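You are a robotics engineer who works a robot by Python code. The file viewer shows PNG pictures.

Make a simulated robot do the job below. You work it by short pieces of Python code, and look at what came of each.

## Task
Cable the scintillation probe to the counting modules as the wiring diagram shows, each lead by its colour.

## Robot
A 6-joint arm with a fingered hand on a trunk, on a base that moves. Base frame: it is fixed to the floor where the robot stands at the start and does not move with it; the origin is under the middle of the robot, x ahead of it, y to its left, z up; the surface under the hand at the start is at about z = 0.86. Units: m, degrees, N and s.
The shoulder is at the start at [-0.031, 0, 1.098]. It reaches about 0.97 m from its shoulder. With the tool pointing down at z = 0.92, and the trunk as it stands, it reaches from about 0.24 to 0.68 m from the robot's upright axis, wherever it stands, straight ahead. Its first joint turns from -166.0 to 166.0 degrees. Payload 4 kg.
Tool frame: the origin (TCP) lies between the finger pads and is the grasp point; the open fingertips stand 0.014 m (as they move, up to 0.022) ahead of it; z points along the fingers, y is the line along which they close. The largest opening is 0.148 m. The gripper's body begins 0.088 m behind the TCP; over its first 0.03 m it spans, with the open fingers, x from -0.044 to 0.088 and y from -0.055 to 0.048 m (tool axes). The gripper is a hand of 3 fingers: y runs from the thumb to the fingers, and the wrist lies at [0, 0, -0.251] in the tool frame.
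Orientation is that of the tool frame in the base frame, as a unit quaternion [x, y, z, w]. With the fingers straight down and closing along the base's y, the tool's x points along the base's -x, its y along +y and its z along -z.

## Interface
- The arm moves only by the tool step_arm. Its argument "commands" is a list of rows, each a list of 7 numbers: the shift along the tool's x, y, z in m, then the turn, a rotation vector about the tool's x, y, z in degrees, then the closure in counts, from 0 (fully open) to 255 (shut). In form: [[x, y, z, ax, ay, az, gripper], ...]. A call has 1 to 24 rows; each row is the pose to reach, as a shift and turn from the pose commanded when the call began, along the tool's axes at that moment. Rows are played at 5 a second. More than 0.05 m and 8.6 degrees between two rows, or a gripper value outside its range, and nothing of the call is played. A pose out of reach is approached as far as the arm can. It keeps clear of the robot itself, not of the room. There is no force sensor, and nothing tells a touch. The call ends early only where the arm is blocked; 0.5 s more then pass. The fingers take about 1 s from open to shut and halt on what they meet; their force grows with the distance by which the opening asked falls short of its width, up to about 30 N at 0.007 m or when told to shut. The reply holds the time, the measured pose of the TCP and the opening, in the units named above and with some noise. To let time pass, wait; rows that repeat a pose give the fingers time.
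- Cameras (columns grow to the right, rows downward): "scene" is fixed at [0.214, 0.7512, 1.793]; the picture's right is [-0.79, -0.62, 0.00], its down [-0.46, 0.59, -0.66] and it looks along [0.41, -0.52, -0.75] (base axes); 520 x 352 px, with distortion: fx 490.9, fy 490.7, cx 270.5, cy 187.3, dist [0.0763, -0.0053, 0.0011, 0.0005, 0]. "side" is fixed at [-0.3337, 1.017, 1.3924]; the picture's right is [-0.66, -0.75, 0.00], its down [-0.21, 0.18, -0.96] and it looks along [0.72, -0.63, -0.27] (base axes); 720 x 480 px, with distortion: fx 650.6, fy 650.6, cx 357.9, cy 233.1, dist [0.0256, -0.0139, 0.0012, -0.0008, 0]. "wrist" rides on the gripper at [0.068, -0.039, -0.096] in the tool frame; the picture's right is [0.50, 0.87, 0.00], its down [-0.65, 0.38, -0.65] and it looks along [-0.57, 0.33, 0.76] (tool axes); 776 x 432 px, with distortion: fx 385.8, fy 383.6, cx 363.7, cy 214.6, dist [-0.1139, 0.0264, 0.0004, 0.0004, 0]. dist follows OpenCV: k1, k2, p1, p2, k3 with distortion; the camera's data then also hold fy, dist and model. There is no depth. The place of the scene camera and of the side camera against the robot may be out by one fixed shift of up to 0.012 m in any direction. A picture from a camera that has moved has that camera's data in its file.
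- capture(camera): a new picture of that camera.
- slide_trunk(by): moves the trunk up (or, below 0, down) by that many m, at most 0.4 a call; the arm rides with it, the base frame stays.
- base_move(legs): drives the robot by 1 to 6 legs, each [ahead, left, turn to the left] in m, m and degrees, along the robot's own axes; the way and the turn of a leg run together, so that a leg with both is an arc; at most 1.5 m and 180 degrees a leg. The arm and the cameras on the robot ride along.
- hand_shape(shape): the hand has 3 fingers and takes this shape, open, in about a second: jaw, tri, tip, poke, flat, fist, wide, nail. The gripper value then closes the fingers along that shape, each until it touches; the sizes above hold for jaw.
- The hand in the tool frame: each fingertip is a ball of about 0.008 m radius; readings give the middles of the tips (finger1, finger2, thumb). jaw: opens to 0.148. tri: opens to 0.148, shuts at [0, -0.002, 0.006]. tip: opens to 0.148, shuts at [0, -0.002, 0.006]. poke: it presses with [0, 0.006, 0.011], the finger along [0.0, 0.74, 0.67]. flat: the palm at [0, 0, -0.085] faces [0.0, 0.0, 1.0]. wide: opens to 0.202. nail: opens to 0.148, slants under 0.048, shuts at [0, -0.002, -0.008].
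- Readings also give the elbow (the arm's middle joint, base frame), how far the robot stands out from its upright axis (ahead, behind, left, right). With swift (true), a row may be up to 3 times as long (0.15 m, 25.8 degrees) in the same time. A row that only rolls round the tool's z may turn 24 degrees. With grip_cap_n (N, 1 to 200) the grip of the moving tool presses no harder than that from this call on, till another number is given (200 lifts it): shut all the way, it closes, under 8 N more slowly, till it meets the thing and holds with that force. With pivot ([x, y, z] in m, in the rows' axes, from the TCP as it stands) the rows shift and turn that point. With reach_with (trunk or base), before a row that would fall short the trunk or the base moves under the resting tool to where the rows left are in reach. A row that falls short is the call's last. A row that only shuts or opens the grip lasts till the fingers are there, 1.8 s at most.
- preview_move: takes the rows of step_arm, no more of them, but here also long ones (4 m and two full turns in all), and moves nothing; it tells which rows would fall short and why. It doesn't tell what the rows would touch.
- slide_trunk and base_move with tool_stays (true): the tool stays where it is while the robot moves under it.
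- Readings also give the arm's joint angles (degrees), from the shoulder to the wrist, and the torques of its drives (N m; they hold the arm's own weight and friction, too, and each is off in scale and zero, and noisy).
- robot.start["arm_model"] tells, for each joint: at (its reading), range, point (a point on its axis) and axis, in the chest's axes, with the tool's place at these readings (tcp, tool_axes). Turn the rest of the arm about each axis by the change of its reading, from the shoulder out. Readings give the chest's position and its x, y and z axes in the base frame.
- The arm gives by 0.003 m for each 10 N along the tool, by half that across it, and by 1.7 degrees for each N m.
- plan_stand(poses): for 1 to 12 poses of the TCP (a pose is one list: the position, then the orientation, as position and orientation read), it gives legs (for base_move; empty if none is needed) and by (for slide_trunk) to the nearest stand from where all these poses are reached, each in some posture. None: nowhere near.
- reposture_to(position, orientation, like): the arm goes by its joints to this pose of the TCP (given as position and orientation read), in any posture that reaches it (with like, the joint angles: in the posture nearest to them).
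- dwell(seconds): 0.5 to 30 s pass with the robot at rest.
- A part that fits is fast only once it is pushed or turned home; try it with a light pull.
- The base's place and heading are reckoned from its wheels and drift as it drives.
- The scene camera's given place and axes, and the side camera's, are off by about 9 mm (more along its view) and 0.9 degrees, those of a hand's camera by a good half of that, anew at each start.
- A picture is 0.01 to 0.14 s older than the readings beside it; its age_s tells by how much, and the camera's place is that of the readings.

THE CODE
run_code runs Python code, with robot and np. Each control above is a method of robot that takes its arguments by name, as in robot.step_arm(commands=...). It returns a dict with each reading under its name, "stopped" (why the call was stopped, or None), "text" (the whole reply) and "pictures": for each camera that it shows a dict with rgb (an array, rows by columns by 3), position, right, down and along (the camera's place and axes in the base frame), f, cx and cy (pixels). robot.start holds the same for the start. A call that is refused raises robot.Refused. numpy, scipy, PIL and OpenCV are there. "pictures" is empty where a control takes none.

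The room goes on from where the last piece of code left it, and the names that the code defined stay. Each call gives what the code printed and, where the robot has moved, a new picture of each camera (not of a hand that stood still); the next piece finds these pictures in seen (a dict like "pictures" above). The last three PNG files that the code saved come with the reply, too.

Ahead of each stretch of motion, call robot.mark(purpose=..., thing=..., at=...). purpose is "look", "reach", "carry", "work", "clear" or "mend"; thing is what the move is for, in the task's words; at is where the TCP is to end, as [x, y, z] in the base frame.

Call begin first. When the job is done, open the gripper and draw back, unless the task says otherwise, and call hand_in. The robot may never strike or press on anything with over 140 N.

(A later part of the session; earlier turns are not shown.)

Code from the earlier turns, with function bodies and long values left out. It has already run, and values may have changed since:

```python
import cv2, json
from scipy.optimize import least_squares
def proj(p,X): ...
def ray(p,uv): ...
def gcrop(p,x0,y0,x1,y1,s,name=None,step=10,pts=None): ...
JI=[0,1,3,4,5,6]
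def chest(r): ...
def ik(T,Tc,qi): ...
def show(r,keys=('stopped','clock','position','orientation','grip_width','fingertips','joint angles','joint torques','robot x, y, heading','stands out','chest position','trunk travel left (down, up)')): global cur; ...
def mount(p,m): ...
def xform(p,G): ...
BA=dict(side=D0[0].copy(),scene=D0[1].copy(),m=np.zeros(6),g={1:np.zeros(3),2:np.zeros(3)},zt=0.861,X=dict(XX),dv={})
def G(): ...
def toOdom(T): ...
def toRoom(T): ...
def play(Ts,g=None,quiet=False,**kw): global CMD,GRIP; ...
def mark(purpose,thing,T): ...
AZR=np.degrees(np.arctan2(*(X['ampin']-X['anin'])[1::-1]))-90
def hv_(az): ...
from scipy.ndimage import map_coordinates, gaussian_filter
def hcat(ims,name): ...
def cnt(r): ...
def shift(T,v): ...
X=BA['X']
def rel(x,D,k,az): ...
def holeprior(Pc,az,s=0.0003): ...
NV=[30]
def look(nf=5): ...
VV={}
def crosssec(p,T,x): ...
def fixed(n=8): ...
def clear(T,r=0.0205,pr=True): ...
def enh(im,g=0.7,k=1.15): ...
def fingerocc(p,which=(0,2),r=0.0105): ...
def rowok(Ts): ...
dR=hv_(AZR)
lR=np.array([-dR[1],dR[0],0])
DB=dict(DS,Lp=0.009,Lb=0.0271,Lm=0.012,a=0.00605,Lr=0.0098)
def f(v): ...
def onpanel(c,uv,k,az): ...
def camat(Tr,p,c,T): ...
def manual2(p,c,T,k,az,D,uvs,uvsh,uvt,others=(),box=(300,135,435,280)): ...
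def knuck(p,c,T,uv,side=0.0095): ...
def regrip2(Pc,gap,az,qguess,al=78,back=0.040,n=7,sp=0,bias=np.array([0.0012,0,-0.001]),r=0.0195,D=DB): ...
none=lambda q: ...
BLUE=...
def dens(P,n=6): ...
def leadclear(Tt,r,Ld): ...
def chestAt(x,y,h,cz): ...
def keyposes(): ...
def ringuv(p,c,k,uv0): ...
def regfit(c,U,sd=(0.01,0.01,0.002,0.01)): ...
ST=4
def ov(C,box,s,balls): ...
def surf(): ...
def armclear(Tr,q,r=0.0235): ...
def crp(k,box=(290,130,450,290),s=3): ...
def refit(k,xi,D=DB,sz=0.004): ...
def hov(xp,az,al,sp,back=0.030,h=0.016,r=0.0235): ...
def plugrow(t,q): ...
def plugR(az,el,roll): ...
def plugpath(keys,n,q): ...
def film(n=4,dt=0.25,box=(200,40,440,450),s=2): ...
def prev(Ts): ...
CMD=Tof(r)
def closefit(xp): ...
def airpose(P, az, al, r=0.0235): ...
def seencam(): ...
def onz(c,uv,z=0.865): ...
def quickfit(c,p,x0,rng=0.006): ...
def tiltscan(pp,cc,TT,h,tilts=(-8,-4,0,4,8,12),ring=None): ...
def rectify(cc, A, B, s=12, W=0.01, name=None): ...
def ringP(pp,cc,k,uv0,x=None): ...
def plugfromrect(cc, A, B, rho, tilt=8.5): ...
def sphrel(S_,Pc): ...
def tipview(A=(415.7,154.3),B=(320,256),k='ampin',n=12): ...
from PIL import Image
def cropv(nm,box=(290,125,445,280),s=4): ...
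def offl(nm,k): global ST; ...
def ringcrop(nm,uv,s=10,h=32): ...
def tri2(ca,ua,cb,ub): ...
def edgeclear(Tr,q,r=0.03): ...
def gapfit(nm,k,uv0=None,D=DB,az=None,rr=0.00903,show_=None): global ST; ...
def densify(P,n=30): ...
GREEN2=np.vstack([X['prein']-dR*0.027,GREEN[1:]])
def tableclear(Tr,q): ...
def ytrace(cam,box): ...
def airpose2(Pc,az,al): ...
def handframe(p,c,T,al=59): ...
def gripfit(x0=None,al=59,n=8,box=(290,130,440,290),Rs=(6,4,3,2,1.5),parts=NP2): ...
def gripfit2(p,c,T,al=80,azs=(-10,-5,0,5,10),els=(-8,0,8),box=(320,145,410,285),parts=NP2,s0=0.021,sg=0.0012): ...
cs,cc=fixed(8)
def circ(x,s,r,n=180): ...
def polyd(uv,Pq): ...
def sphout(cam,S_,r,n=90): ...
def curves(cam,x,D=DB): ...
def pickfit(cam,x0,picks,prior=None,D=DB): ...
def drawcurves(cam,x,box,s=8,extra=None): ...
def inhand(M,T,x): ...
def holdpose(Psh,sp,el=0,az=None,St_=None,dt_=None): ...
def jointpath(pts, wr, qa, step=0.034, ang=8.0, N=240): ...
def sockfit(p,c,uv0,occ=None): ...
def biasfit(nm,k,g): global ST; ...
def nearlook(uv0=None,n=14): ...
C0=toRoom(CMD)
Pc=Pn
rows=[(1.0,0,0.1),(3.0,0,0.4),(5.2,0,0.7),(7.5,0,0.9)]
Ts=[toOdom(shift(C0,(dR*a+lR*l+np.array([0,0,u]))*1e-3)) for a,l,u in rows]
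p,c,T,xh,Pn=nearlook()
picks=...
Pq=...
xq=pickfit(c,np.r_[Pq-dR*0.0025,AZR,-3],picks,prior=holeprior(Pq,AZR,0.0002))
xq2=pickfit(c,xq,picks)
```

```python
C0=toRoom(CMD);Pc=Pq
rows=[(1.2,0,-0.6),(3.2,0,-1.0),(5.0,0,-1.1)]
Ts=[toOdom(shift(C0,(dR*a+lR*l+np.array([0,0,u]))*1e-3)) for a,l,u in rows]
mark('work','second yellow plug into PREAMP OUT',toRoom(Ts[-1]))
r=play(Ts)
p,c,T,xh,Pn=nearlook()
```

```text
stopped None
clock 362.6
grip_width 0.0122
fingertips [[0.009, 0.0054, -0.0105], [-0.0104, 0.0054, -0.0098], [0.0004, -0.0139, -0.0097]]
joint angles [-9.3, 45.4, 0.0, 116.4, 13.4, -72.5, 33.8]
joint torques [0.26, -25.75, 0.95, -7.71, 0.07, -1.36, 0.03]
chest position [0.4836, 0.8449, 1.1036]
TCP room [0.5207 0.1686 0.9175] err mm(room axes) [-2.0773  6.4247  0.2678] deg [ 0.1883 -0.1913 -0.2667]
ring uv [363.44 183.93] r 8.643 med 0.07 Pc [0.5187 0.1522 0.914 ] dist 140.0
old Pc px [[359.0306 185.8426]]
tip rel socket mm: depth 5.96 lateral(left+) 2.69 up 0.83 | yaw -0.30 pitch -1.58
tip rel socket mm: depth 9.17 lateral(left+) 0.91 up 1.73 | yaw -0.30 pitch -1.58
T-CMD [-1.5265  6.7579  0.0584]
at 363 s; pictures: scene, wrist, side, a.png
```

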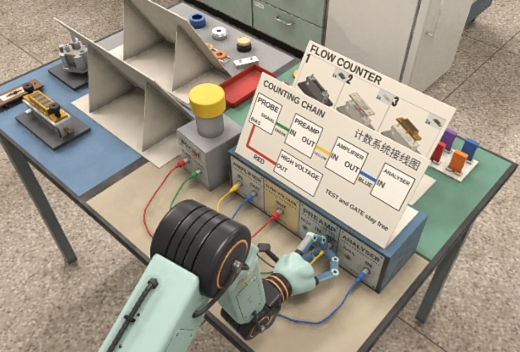

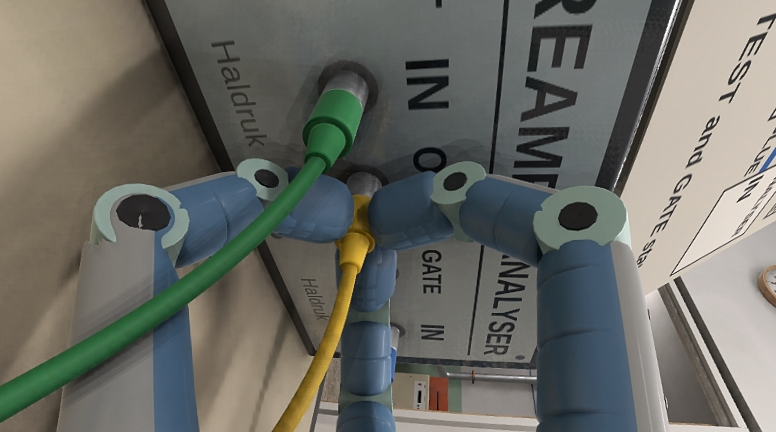

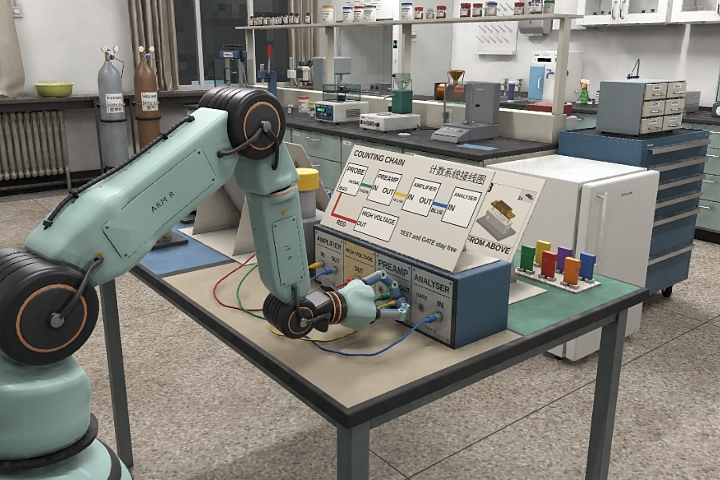

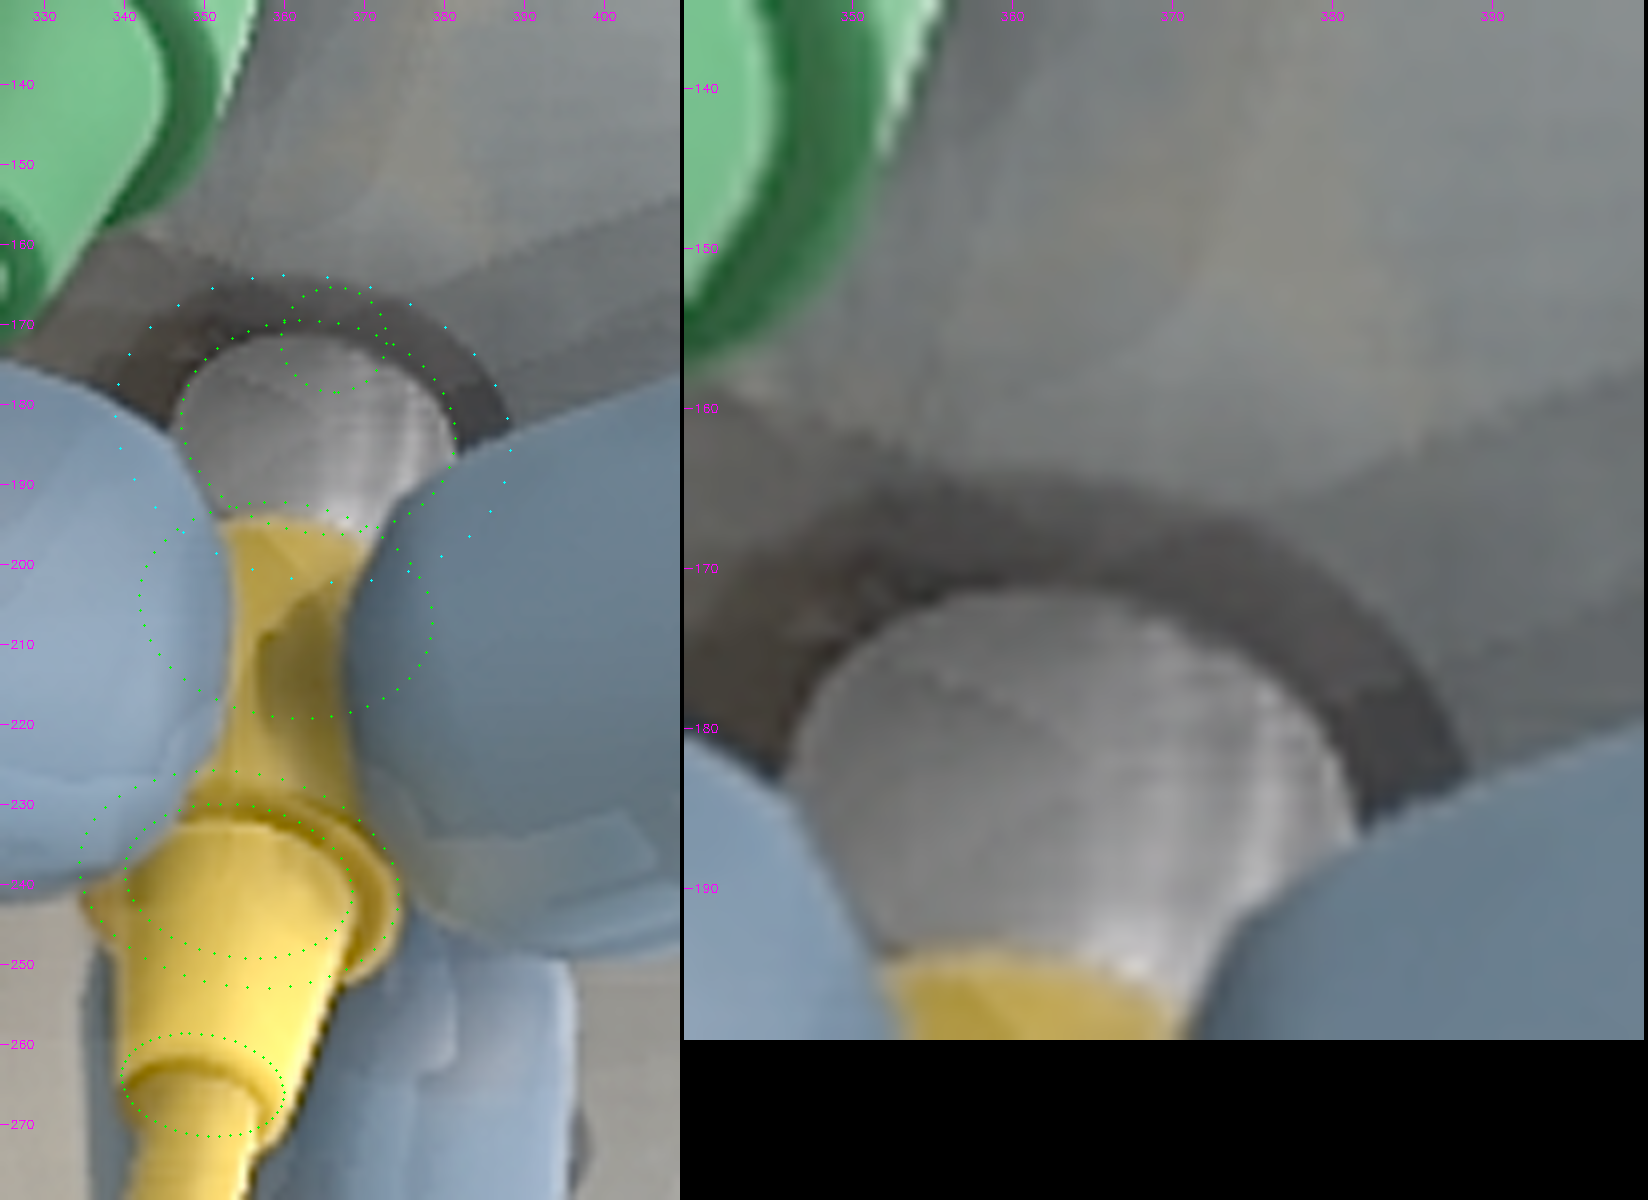

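```python
picks={'sh':[(346.7,179.5),(351.4,173.9),(361.4,171.0),(371.4,173.6),(378.3,178.9),(381.1,185.1)],'ring':[(352,194.2),(360.8,193.6),(370.1,196.3)],
'rear':[(349.5,228),(357,228.2),(364.5,231),(370.5,236),(374.3,243),(370.8,250.5),(334,242)],'tail':[(342,262.6),(348.3,261.2),(355.8,264),(360.4,269.5),(339.2,266.4)]}
ringpk=[(337.5,179),(342,170.5),(350,165.2),(361,163.7),(373,166.2),(382,172.5),(388,182.2)]
oc=fingerocc(p,r=0.0095)
uvg=gapfit('w%d'%NV[0],'prein')
Pg_=onpanel(c,uvg,'prein',AZR);Pq=onpanel(c,np.array([363.2,184.2]),'preout',AZR);k_=35.86e-3/np.linalg.norm(Pg_-Pq);print('scale by spacing',k_);Pq=c['position']+(Pq-c['position'])*k_
thh=np.linspace(0,2*np.pi,200)[:,None]
s_=least_squares(lambda v:polyd(proj(c,Pq+v[0]*lR+[0,0,v[1]]+0.00903*(np.cos(thh)*lR+np.sin(thh)*[0,0,1.])),ringpk),[0,0],x_scale=1e-3);Pq=Pq+s_.x[0]*lR+[0,0,s_.x[1]];print(proj(c,Pq),np.round(s_.fun,2))
xq=pickfit(c,np.r_[Pq-dR*0.0005,AZR,-1],picks,prior=holeprior(Pq,AZR,0.00008));rel(xq,DB,Pq,AZR)
hcat([drawcurves(dict(c,rgb=enh(c['rgb'],0.5,1.3)),xq,(325,150,400,280),10,extra=Pq+0.00903*(np.cos(thh)*lR+np.sin(thh)*[0,0,1.]))],'a.png')
```

```text
w306 prein [347.2  89.9] r 8.86 gap 0.59 yaw -3.7 pitch -1.2 | gap 0.68 yaw -1.5 pitch 0.0 | gap 0.57 yaw -0.9 pitch 0.4
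scale by spacing 1.0126191361415025
[[362.6838 184.3299]] [-0.05  0.14 -0.12  0.02 -0.12  0.2  -0.08]
pickfit [521.39 155.48 914.7 ] [-92.45  -2.08] rms 0.45 px sd [0.08 0.16 0.06] [0.26 0.13]
tip rel socket mm: depth 8.87 lateral(left+) 0.07 up -0.16 | yaw 0.30 pitch -2.08
at 363 s; pictures: a.png
```

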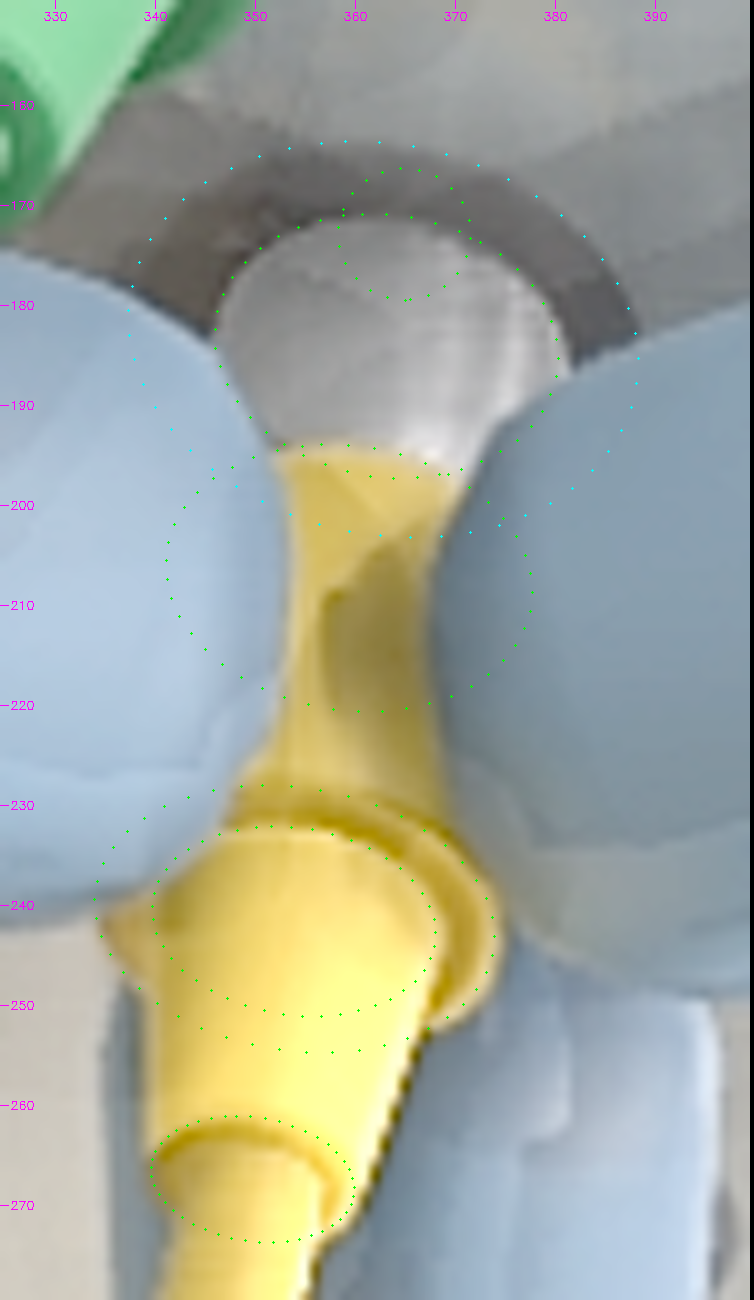

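```python
C0=toRoom(CMD)
rows=[(-3.5,0,0,0.008),(-6,0,0,0.0175),(-15,0,0.5,0.0205),(-30,-0.5,2.5,0.0215)]
Ts=[toOdom(shift(C0,(dR*a+lR*l+np.array([0,0,u]))*1e-3)) for a,l,u,_ in rows]
for t,v in zip(Ts,rows): clear(toRoom(t),max(v[3],0.012))
mark('clear','second yellow plug in PREAMP OUT',toRoom(Ts[-1]))
r=play(Ts,[min(255,cnt(v[3])) for v in rows])
p,c,T=look(2);p,c,T=look(14);nm='w%d'%NV[0]
u1=gapfit(nm,'preout');u2=gapfit(nm,'prein')
Image.fromarray(np.hstack([ringcrop(nm,u1,h=40,s=9),ringcrop(nm,u2,h=40,s=9)])).save('a.png')
```

```text
{'rack': (8.5, 83.3), 'table': (11.2, 23.1), 'greennear': (3.5, 50.6)}
{'rack': (10.2, 85.8), 'table': (8.6, 23.1), 'greennear': (4.2, 53.1)}
{'rack': (18.8, 94.8), 'table': (7.7, 23.6), 'greennear': (4.3, 62.0)}
{'table': (9.2, 25.6), 'greennear': (4.0, 75.2)}
stopped None
clock 363.9
grip_width 0.025
fingertips [[0.017, 0.0089, -0.009], [-0.0171, 0.0096, -0.0088], [-0.0001, -0.0207, -0.0087]]
joint angles [-9.7, 44.2, 0.0, 121.2, 13.6, -76.2, 34.6]
joint torques [-1.85, -22.06, 1.05, -2.76, 0.14, -0.96, -0.08]
chest position [0.4824, 0.8441, 1.1045]
TCP room [0.5197 0.1914 0.9189] err mm(room axes) [-4.0934 -0.6881 -0.8322] deg [ 0.0894 -0.2298 -0.2059]
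w308 preout [367.6 143.9] r 8.98 gap 0.18 yaw 0.0 pitch -1.2 | gap 0.31 yaw -0.9 pitch -1.4 | gap -0.08 yaw 0.5 pitch -0.3
w308 prein [354.2  54.8] r 8.88 gap 0.39 yaw -3.1 pitch -0.5 | gap 0.46 yaw -1.2 pitch 0.4 | gap 0.46 yaw -1.0 pitch 0.6
at 364 s; pictures: scene, wrist, side, a.png
```

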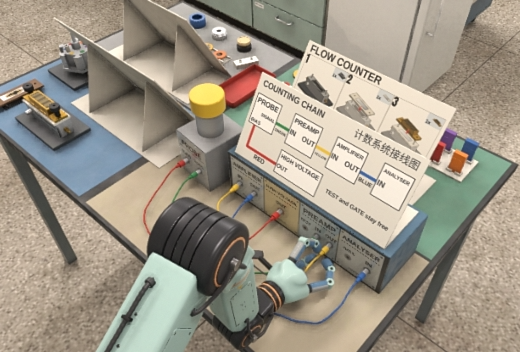

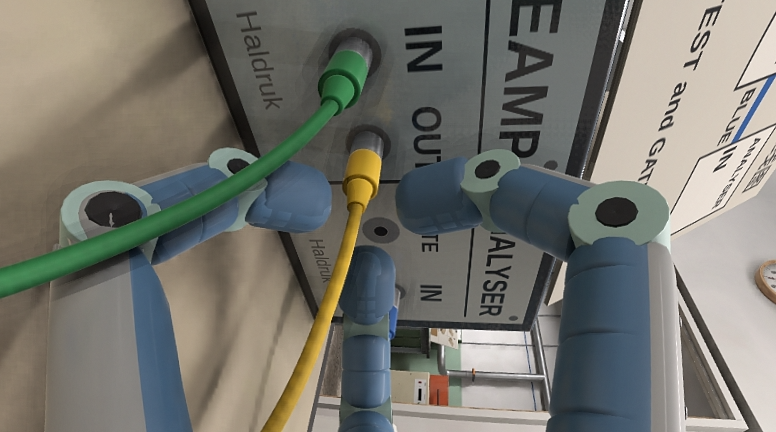

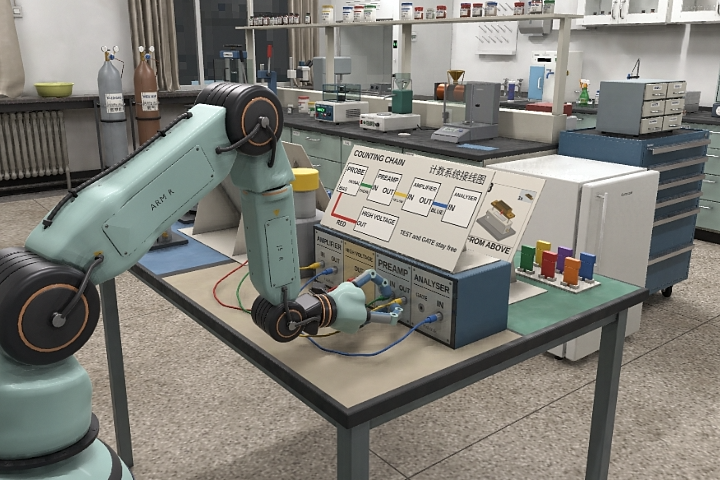

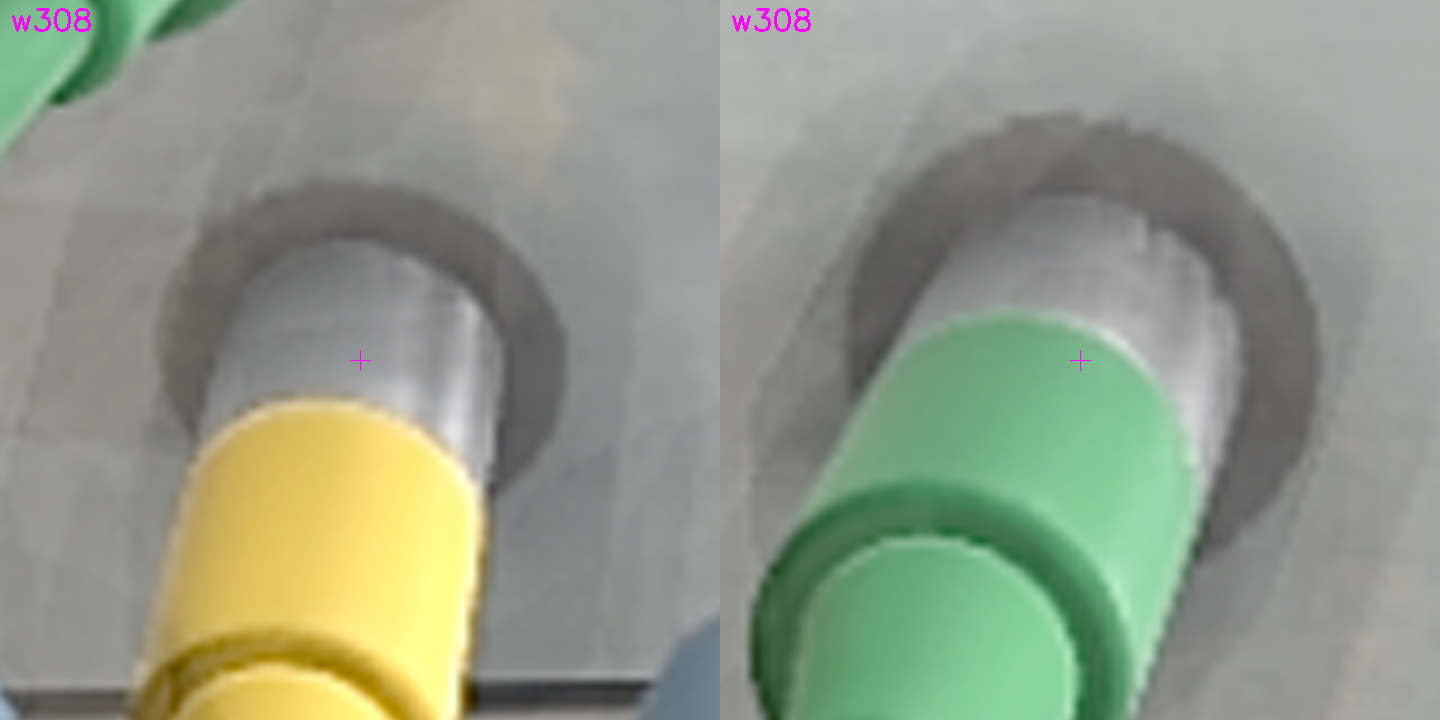

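```python
for nm,v in VV.items():
    if v.get('kind')=='w' and 'p' in v and int(nm[1:])>=211:
        S0=ST;ST=v['st']
        try:
            pp=v['p'];cc_=xform(mount(pp,BA['m']),G());oc=fingerocc(pp,r=0.011);o=[]
            for k in ('ampout','hv','anin','sig','bias'):
                P=X[k];vv=cc_['position']-P;dd=np.linalg.norm(vv)
                if (P-cc_['position'])@cc_['along']<0.05: continue
                uv=proj(cc_,[P])[0]
                if 20<uv[0]<756 and 20<uv[1]<412 and dd<0.33 and not oc(np.array([uv]))[0]: o.append('%s(%d,%d) d%.0f a%.0f'%(k,*uv,dd*1e3,np.degrees(np.arccos(-vv@dR/dd))))
            if o: print(nm,o)
        finally: ST=S0
```

```text
w211 ['ampout(375,162) d144 a40', 'hv(456,285) d200 a56']
w213 ['anin(411,120) d308 a35']
w251 ['ampout(634,306) d202 a48']
w252 ['ampout(635,306) d202 a48']
w259 ['ampout(710,224) d233 a36']
w260 ['ampout(710,224) d233 a36']
w268 ['hv(524,330) d234 a76']
w269 ['hv(524,330) d234 a76']
w275 ['hv(491,310) d243 a60']
w276 ['hv(491,310) d243 a60']
w277 ['hv(487,323) d246 a62']
w278 ['hv(487,323) d246 a62']
w279 ['hv(483,329) d243 a63']
w280 ['hv(483,329) d243 a63']
w281 ['hv(483,330) d243 a63']
w282 ['hv(483,330) d243 a63']
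w283 ['hv(485,334) d245 a63']
w284 ['hv(485,334) d245 a63']
w285 ['hv(481,309) d250 a60']
w286 ['hv(480,308) d250 a60']
w287 ['hv(484,324) d245 a62']
w288 ['hv(484,324) d245 a62']
w289 ['hv(480,309) d250 a60']
w290 ['hv(480,308) d250 a60']
w297 ['anin(390,274) d231 a54']
w298 ['anin(390,274) d231 a54']
w299 ['anin(388,306) d219 a58']
w300 ['anin(388,306) d219 a58']
w301 ['anin(391,318) d215 a59']
w302 ['anin(391,318) d215 a59']
w303 ['anin(388,326) d213 a61']
w304 ['anin(388,326) d213 a61']
w305 ['anin(386,330) d212 a61']
w306 ['anin(386,330) d212 a61']
w307 ['anin(389,292) d224 a56']
w308 ['anin(389,292) d224 a56']
at 364 s; pictures: none, as the robot has not moved
```

```python
Image.fromarray(np.vstack([np.hstack([ringcrop('w252',(635,306),s=9,h=36),ringcrop('w260',(710,224),s=9,h=36)]),np.hstack([ringcrop('w290',(480,312),s=9,h=36),ringcrop('w269',(524,330),s=9,h=36)])])).save('a.png')
for nm in ('w251','w252','w259','w260'):
    try: gapfit(nm,'ampout')
    except Exception as e: print(nm,e)
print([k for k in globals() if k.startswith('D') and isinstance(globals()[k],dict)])
```

```text
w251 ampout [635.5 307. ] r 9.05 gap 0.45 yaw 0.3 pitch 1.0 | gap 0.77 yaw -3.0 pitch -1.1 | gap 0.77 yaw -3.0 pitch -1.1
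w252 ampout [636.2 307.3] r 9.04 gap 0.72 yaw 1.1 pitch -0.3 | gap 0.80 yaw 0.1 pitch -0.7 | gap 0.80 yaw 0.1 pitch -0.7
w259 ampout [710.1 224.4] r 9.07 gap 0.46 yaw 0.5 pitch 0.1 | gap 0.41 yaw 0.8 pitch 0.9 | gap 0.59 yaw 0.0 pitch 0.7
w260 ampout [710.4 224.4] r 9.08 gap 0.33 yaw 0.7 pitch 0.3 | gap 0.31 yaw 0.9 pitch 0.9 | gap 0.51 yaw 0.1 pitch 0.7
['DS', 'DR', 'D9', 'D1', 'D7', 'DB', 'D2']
at 364 s; pictures: a.png
```

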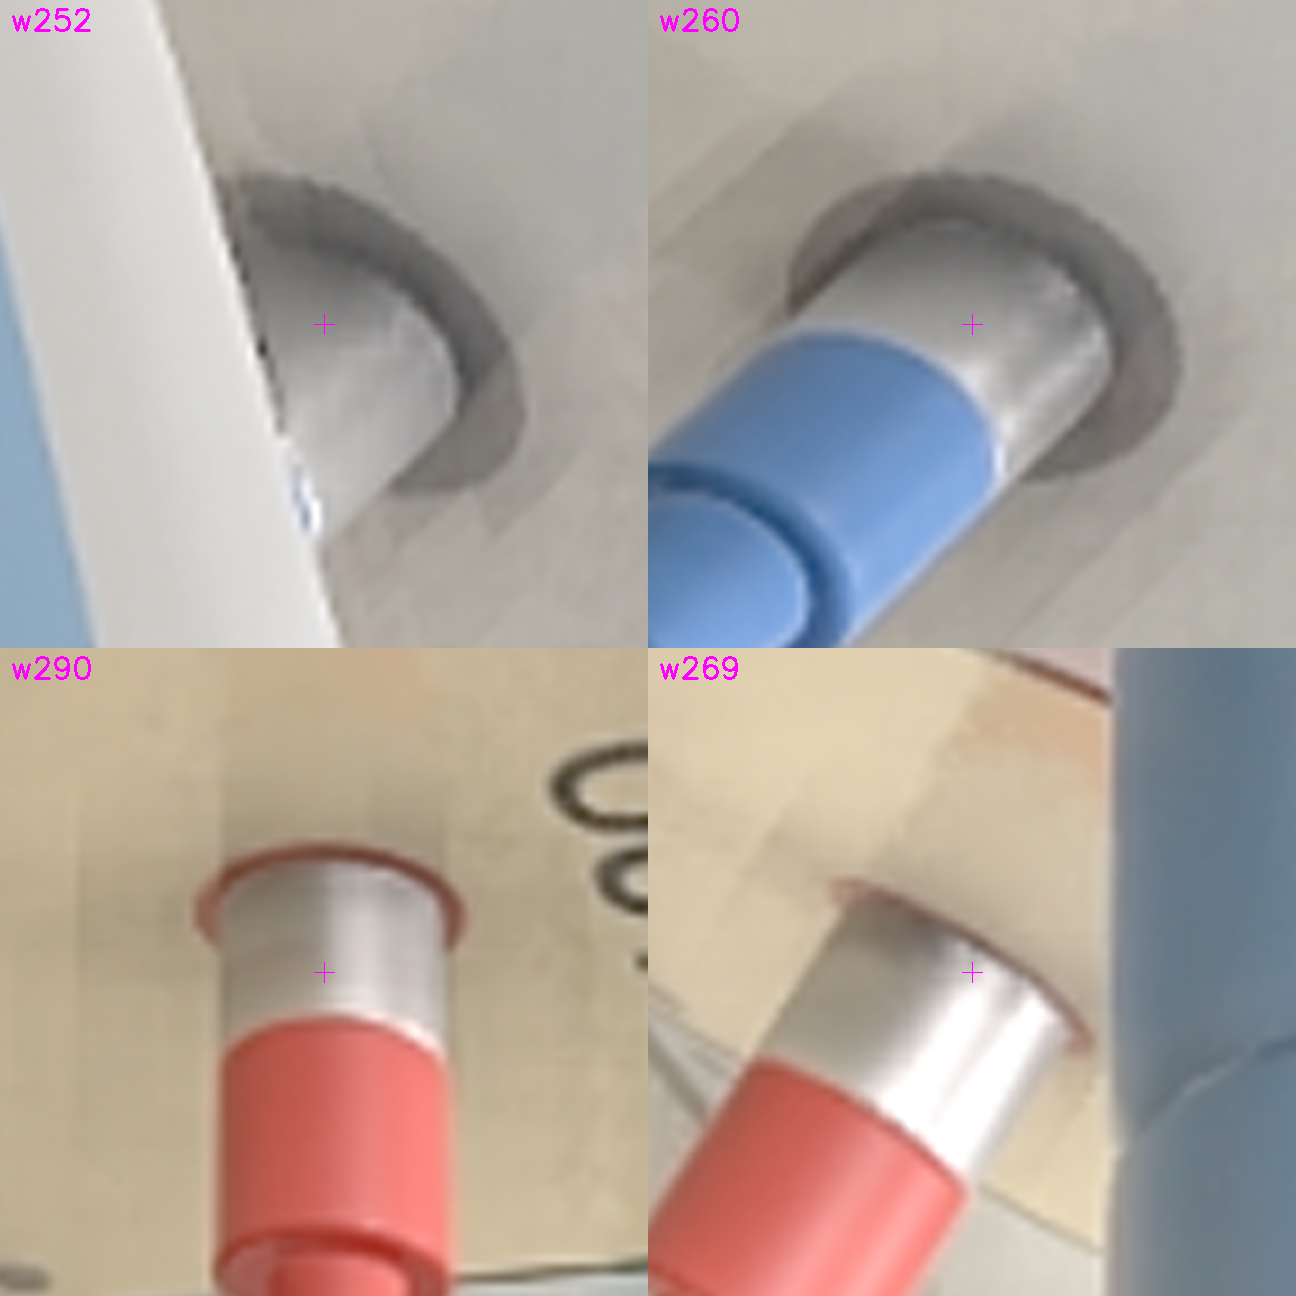

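```python
Tc=chest(cur);qa,_=ik(CMD,Tc,cur['joint angles']);P0=toRoom(CMD)[:3,3];print(P0,qa)
pts=[P0,P0+[-0.001,0.016,0.005],P0+[-0.002,0.034,0.024],P0+[0,0.062,0.06],(0.535,0.305,1.04)]
wr=[qa[4:],qa[4:]+[0,1,0],qa[4:]+[0,4,0],qa[4:]+[0,10,0],qa[4:]+[0,20,0]]
Ts,Q=jointpath(pts,wr,qa,step=0.022)
rs=np.interp([toRoom(t)[2,3] for t in Ts],[0.945,0.975,1.035],[0.0215,0.03,0.082]);rs[-1]=0.082
for t,q,rr in zip(Ts,Q,rs):
    tr=toRoom(t);z=tr[:3,2];o=clear(tr,rr,False);print(np.round(tr[:3,3],3),np.round(q[JI]),'al %.0f'%np.degrees(np.arccos(-z[2])),'r %.0f'%(rr*1e3),'table',min(o['table']),'rack',min(o['rack']),'card',min(o['card']),'G %.0f B %.0f'%(leadclear(tr,rr,GREEN2)*1e3,leadclear(tr,rr,BLUE)*1e3))
rowok(Ts);print(prev(Ts))
```

```text
[0.5237 0.1921 0.9197] [-10.3076  44.2927   0.     121.0239  14.104  -76.3832  34.7444]
[0.523 0.202 0.922] [-10.  43. 123.  14. -76.  35.] al 81 r 22 table 12.5 rack 42.9 card 61.2 G -4 B 31
[0.522 0.218 0.933] [-10.  39. 127.  14. -74.  35.] al 79 r 22 table 25.6 rack 58.1 card 70.0 G 5 B 43
[0.522 0.23  0.949] [-11.  35. 130.  14. -72.  35.] al 77 r 23 table 42.3 rack 69.9 card 77.8 G 20 B 58
[0.523 0.243 0.965] [-11.  31. 133.  14. -69.  35.] al 76 r 27 table 57.6 rack 80.5 card 85.7 G 36 B 68
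[0.524 0.255 0.98 ] [-11.  27. 136.  14. -66.  35.] al 75 r 35 table 78.5 rack 77.8 card 81.8 G 50 B 82
[0.526 0.267 0.996] [-11.  23. 138.  14. -64.  35.] al 74 r 48 table 89.1 rack 93.7 card 90.5 G 60 B 91
[0.528 0.28  1.011] [-12.  19. 140.  14. -61.  35.] al 73 r 61 table 95.8 rack 113.6 card 100.1 G 72 B 100
[0.531 0.293 1.026] [-12.  15. 143.  14. -59.  35.] al 72 r 74 table 101.8 rack 127.1 card 115.0 G 85 B 103
[0.534 0.301 1.036] [-13.  12. 144.  14. -57.  35.] al 72 r 82 table 106.1 rack 136.3 card 126.9 G 93 B 104
[0.535 0.305 1.04 ] [-13.  11. 145.  14. -56.  35.] al 72 r 82 table 110.7 rack 140.6 card 132.3 G 99 B 107
max turn 2.0 max step 0.020 rows 10
every row is in reach
at 364 s; pictures: scene, wrist, side
```

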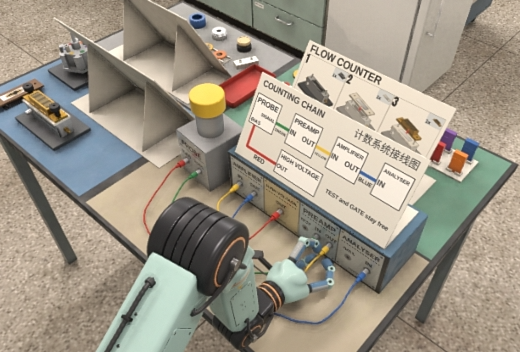

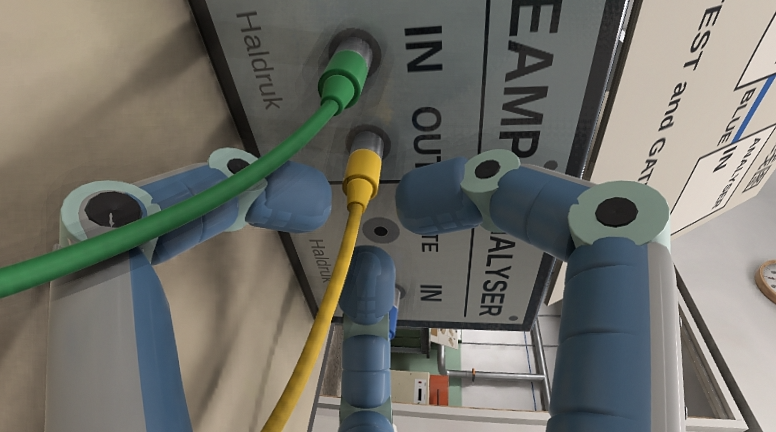

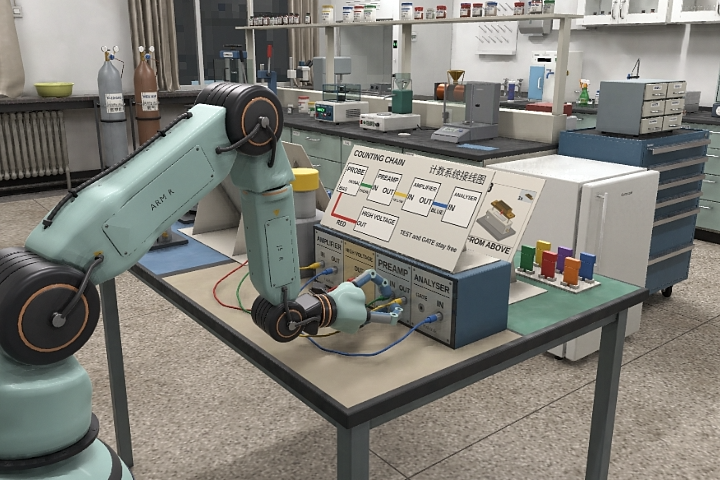

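```python
csA,ccA=cs,cc
csB,ccB=fixed(12)
mark('clear','cabled modules',toRoom(Ts[-1]))
r=play(Ts,[max(0.0,cnt(v)) for v in rs])
csC,ccC=fixed(12);p,c,T=look(8)
def shiftof(A,B,uv,h):
    a=A['rgb'].astype(np.float32).mean(2);b=B['rgb'].astype(np.float32).mean(2);ys,xs=np.mgrid[-h:h+1,-h:h+1]
    ta=map_coordinates(a,[uv[1]+ys,uv[0]+xs],order=3);ta=(ta-ta.mean())/ta.std()
    def f(v):
        t=map_coordinates(b,[uv[1]+ys+v[1],uv[0]+xs+v[0]],order=3);return ((t-t.mean())/t.std()-ta).ravel()
    s=least_squares(f,[0.01,0.01],diff_step=None);return np.round(s.x,2),round(float(np.sqrt(np.mean(s.fun**2))),2)
for k,az in (('ampin',AZR),('ampout',AZR),('hv',AZR),('anin',AZR),('sig',-98.9),('bias',-98.9)):
    P=X[k]-hv_(az)*0.02
    print(k,'scene',shiftof(ccA,ccB,proj(ccA,[P])[0],5),'px/mm',np.round(proj(ccA,[P-hv_(az)*0.001])[0]-proj(ccA,[P])[0],2),'side',shiftof(csA,csB,proj(csA,[P])[0],6))
Image.fromarray(gcrop(ccC,130,130,410,340,4,step=0)).save('a.png');Image.fromarray(gcrop(csC,200,200,520,380,4,step=0)).save('b.png')
```

```text
stopped None
clock 366.4
grip_width 0.1448
fingertips [[0.07, 0.0409, 0.0056], [-0.0708, 0.0403, 0.0055], [0.0003, -0.0824, 0.0059]]
joint angles [-12.2, 11.2, 0.0, 144.6, 13.4, -57.0, 34.8]
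joint torques [-1.48, -13.97, 0.95, -3.71, -0.04, -0.95, -0.01]
chest position [0.4824, 0.8441, 1.1045]
TCP room [0.5315 0.3043 1.0382] err mm(room axes) [-3.5009 -0.7392 -1.8   ] deg [-0.3051  0.0611 -0.3215]
ampin scene (array([-0.01, -0.01]), 0.08) px/mm [-0.28  0.23] side (array([0.04, 0.  ]), 0.09)
ampout scene (array([-0.,  0.]), 0.03) px/mm [-0.28  0.23] side (array([ 0.  , -0.01]), 0.11)
hv scene (array([-0.03, -0.  ]), 0.05) px/mm [-0.28  0.25] side (array([10.75,  0.74]), 1.01)
anin scene (array([0.1 , 0.09]), 0.13) px/mm [-0.27  0.31] side (array([-0.05,  0.03]), 0.23)
sig scene (array([0., 0.]), 0.03) px/mm [-0.32  0.19] side (array([2.64, 0.74]), 1.12)
bias scene (array([ 0.  , -0.01]), 0.04) px/mm [-0.32  0.18] side (array([3.41, 0.95]), 1.38)
at 366 s; pictures: scene, wrist, side, a.png, b.png
```

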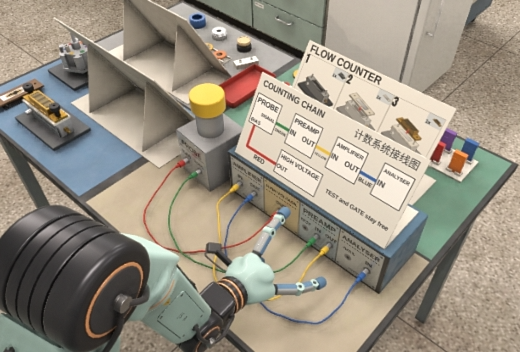

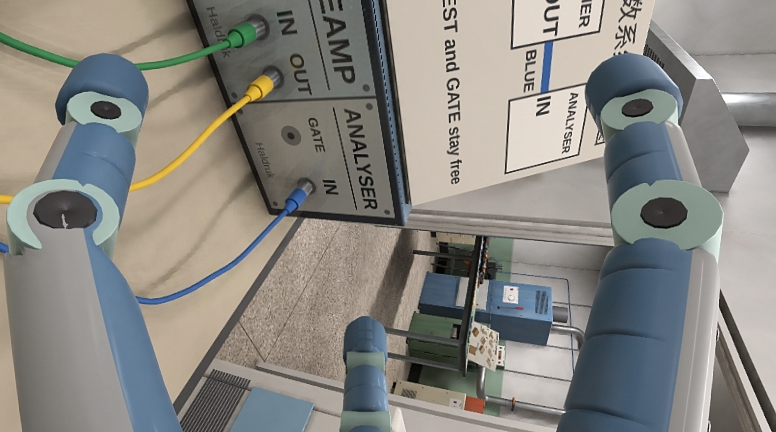

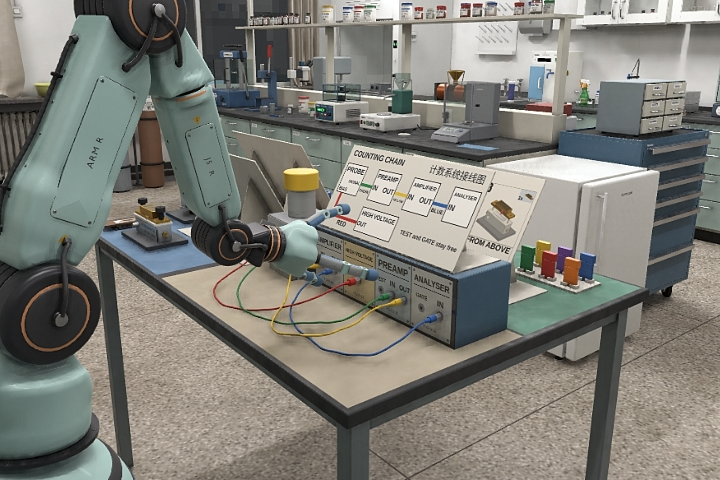

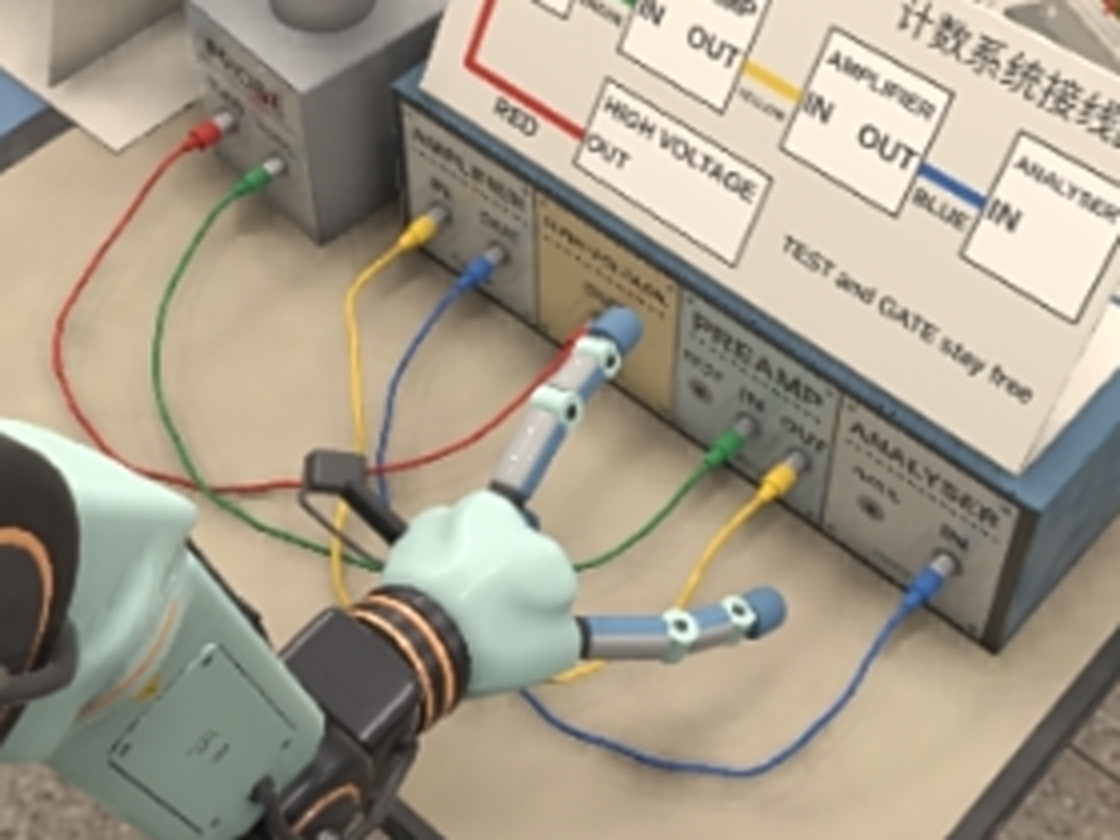

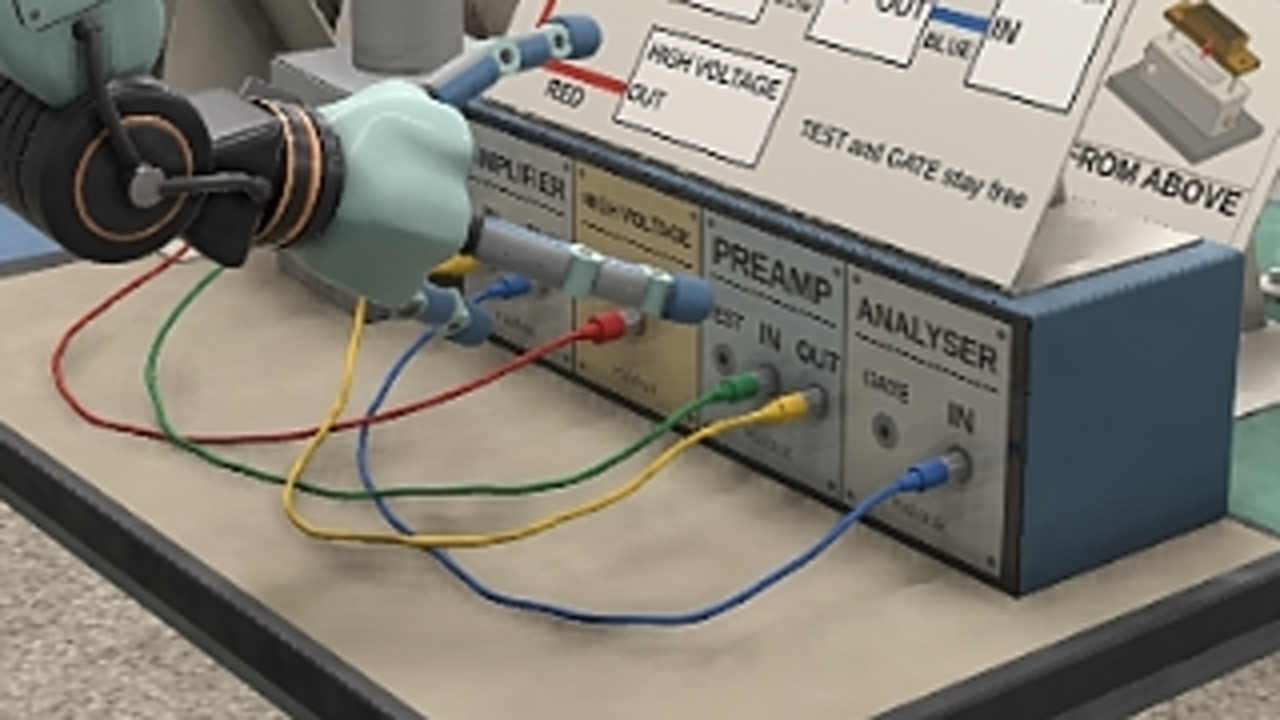

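```python
import os,glob
s0=robot.start['pictures'];print(s0.keys())
A=s0['scene']['rgb'];B=ccC['rgb']
Image.fromarray(np.vstack([cv2.resize(np.ascontiguousarray(v.astype('uint8')),None,fx=2,fy=2,interpolation=cv2.INTER_CUBIC) for v in (A,B)])).save('a.png')
c0=dict(rgb=A)
for nm_,uv,h in (('probe',(200,150),12),('tube',(207,100),12),('rack L',(240,168),8),('rack R',(375,255),8),('card',(300,120),14),('blocks',(455,155),14),('tray',(245,88),10),('rings',(215,35),16),('device',(70,65),12),('device2',(45,110),14),('card2',(350,62),14)):
    print(nm_,shiftof(c0,ccC,uv,h))
for nm,v in VV.items():
    if v.get('kind')=='w' and 'p' in v and 96<=int(nm[1:]):
        S0=ST;ST=v['st']
        try:
            pp=v['p'];cc_=xform(mount(pp,BA['m']),G());oc=fingerocc(pp,r=0.011);o=[]
            for k in ('sig','bias'):
                P=X[k];vv=cc_['position']-P;dd=np.linalg.norm(vv)
                if (P-cc_['position'])@cc_['along']<0.05: continue
                uv=proj(cc_,[P])[0]
                if 20<uv[0]<756 and 20<uv[1]<412 and dd<0.4 and not oc(np.array([uv]))[0]: o.append('%s(%d,%d) d%.0f a%.0f'%(k,*uv,dd*1e3,np.degrees(np.arccos(-vv@hv_(-98.9)/dd))))
            if o: print(nm,o)
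        finally: ST=S0
fs=sorted(glob.glob('/workdir/runs/start0/*'));print(len(fs),fs[-8:])
```

```text
dict_keys(['scene', 'wrist', 'side'])
probe (array([ 0.33, -0.01]), 0.25)
tube (array([ 0.34, -0.18]), 0.03)
rack L (array([ 1.49, -1.22]), 0.26)
rack R (array([ 1.32, -1.35]), 0.34)
card (array([ 1.57, -0.92]), 0.22)
blocks (array([-0.06, -0.08]), 0.95)
tray (array([ 1.53, -1.  ]), 0.13)
rings (array([ 0.17, -0.12]), 0.12)
device (array([ 0.2 , -0.03]), 0.19)
device2 (array([ 0.21, -0.07]), 0.18)
card2 (array([ 0.16, -0.1 ]), 0.1)
w96 ['sig(369,181) d139 a51', 'bias(339,41) d105 a34']
w97 ['sig(369,181) d139 a51', 'bias(339,41) d105 a34']
w98 ['sig(365,194) d134 a53', 'bias(332,52) d99 a36']
w99 ['sig(365,194) d134 a53', 'bias(332,52) d99 a36']
w100 ['sig(386,150) d155 a38']
w101 ['sig(386,150) d155 a38']
w102 ['sig(373,148) d150 a35']
w103 ['sig(373,148) d150 a35']
w104 ['sig(375,157) d148 a36']
w105 ['sig(375,157) d148 a36']
w106 ['sig(370,138) d156 a34']
w107 ['sig(370,138) d156 a34']
w187 ['bias(689,188) d250 a48']
w188 ['bias(689,188) d250 a48']
w189 ['sig(672,269) d210 a38', 'bias(730,195) d245 a48']
w190 ['sig(672,269) d210 a38', 'bias(730,195) d245 a48']
w191 ['bias(670,168) d253 a50']
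w192 ['bias(670,168) d253 a50']
w193 ['sig(599,96) d210 a44']
w194 ['sig(599,96) d210 a44']
12 ['/workdir/runs/start0/now.json', '/workdir/runs/start0/pics', '/workdir/runs/start0/printed.txt', '/workdir/runs/start0/s.png', '/workdir/runs/start0/scene_now.png', '/workdir/runs/start0/side_now.png', '/workdir/runs/start0/t.png', '/workdir/runs/start0/w.png']
at 366 s; pictures: a.png
```

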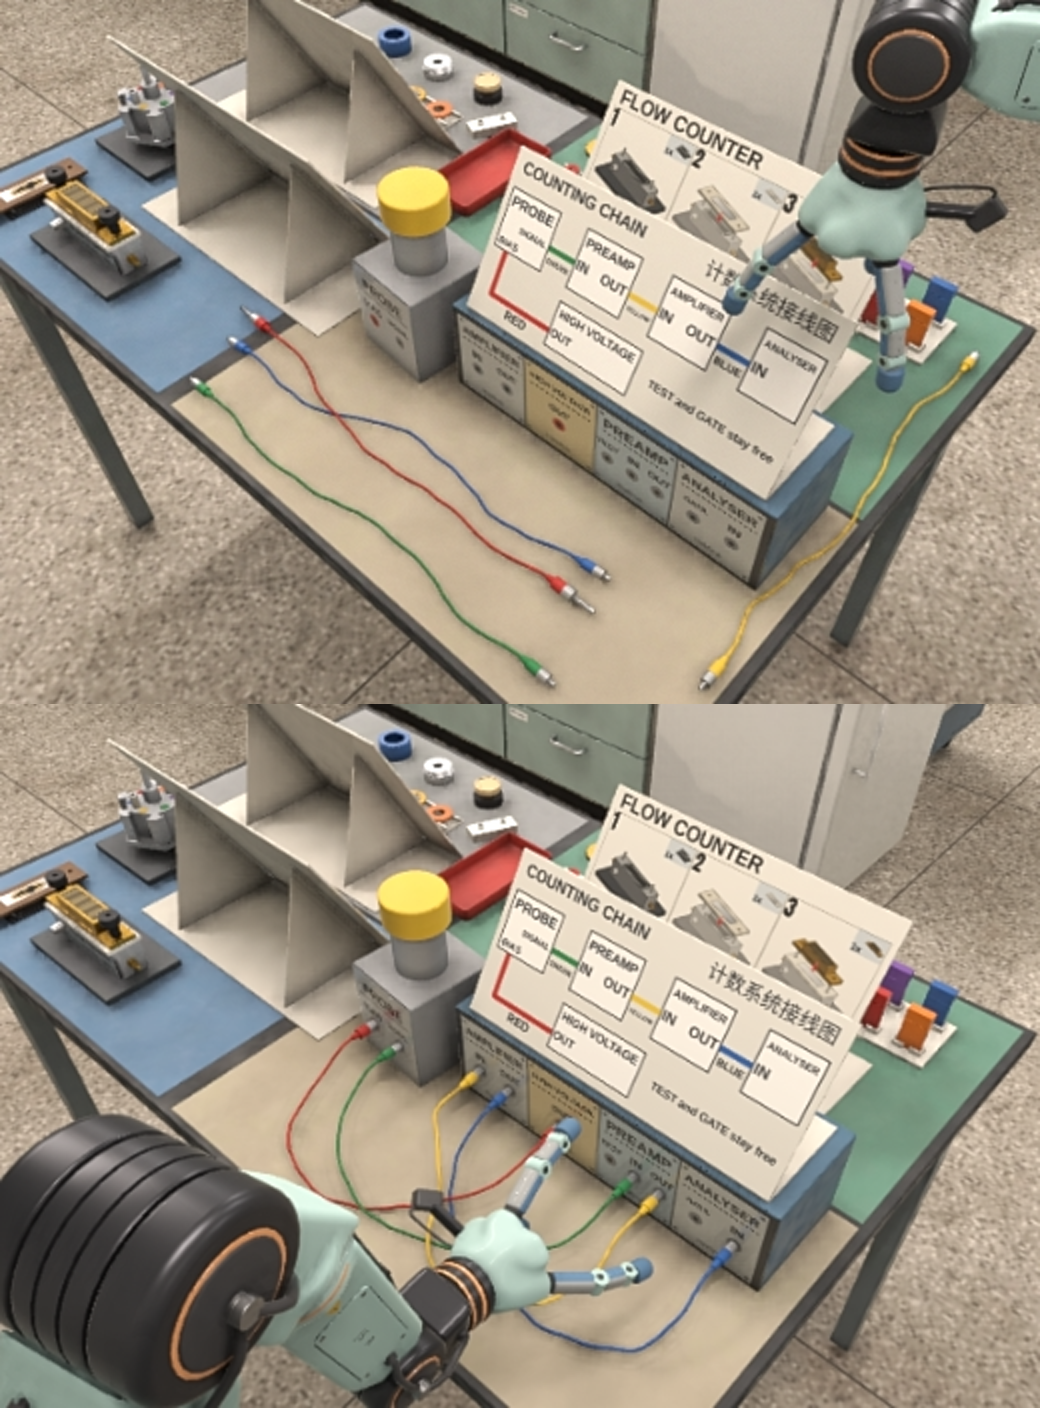

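```python
Image.fromarray(np.vstack([np.hstack([ringcrop('w190',(672,269),s=9,h=36),ringcrop('w190',(730,195),s=9,h=36)]),np.hstack([ringcrop('w194',(599,96),s=9,h=36),ringcrop('w192',(670,168),s=9,h=36)])])).save('a.png')
for nm in ('w190','w194','w107'):
    try: gapfit(nm,'sig',az=-98.9)
    except Exception as e: print(nm,e)
old=[(nm,v) for nm,v in VV.items() if v.get('kind')!='w'];print([(n,v.get('kind'),v.get('st')) for n,v in old][-10:])
print(shiftof(ccB,ccC,proj(ccB,[X['ampin']-dR*0.02])[0],5),shiftof(ccB,ccC,proj(ccB,[X['sig']-hv_(-98.9)*0.02])[0],5),shiftof(ccB,ccC,proj(ccB,[X['bias']-hv_(-98.9)*0.02])[0],5))
nm='w%d'%NV[0]
for k in ('preout','prein','anin'):
    try: gapfit(nm,k)
    except Exception as e: print(k,e)
```

```text
w190 sig [673.3 268.9] r 9.03 gap 0.03 yaw -0.2 pitch 0.3 | gap 0.03 yaw -0.1 pitch 0.8 | gap -0.10 yaw -0.9 pitch 1.2
w194 sig [601.3  97.3] r 9.10 gap 0.36 yaw -0.1 pitch 0.6 | gap 0.48 yaw 1.2 pitch -0.3 | gap 0.08 yaw -0.5 pitch 1.4
w107 sig [370.6 137.4] r 9.02 gap 0.29 yaw 0.2 pitch -0.5 | gap 0.20 yaw 1.2 pitch 0.1 | gap 0.45 yaw 0.1 pitch 0.1
[]
(array([0.01, 0.  ]), 0.03) (array([ 0.  , -0.01]), 0.03) (array([0.01, 0.01]), 0.03)
w309 preout [272.7  76.8] r 9.04 gap 0.41 yaw 0.5 pitch -0.0 | gap 0.61 yaw -0.8 pitch -3.1 | gap -0.11 yaw 0.8 pitch 0.5
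w309 prein [257.8  26.7] r 8.88 gap 1.01 yaw -1.4 pitch -0.2 | gap 1.06 yaw -1.0 pitch -0.6 | gap 0.99 yaw -1.1 pitch -0.4
w309 anin [306.1 185.6] r 8.98 gap 0.96 yaw -1.6 pitch 1.3 | gap 1.11 yaw -2.8 pitch 0.7 | gap 1.13 yaw -2.7 pitch 0.7
at 366 s; pictures: a.png
```

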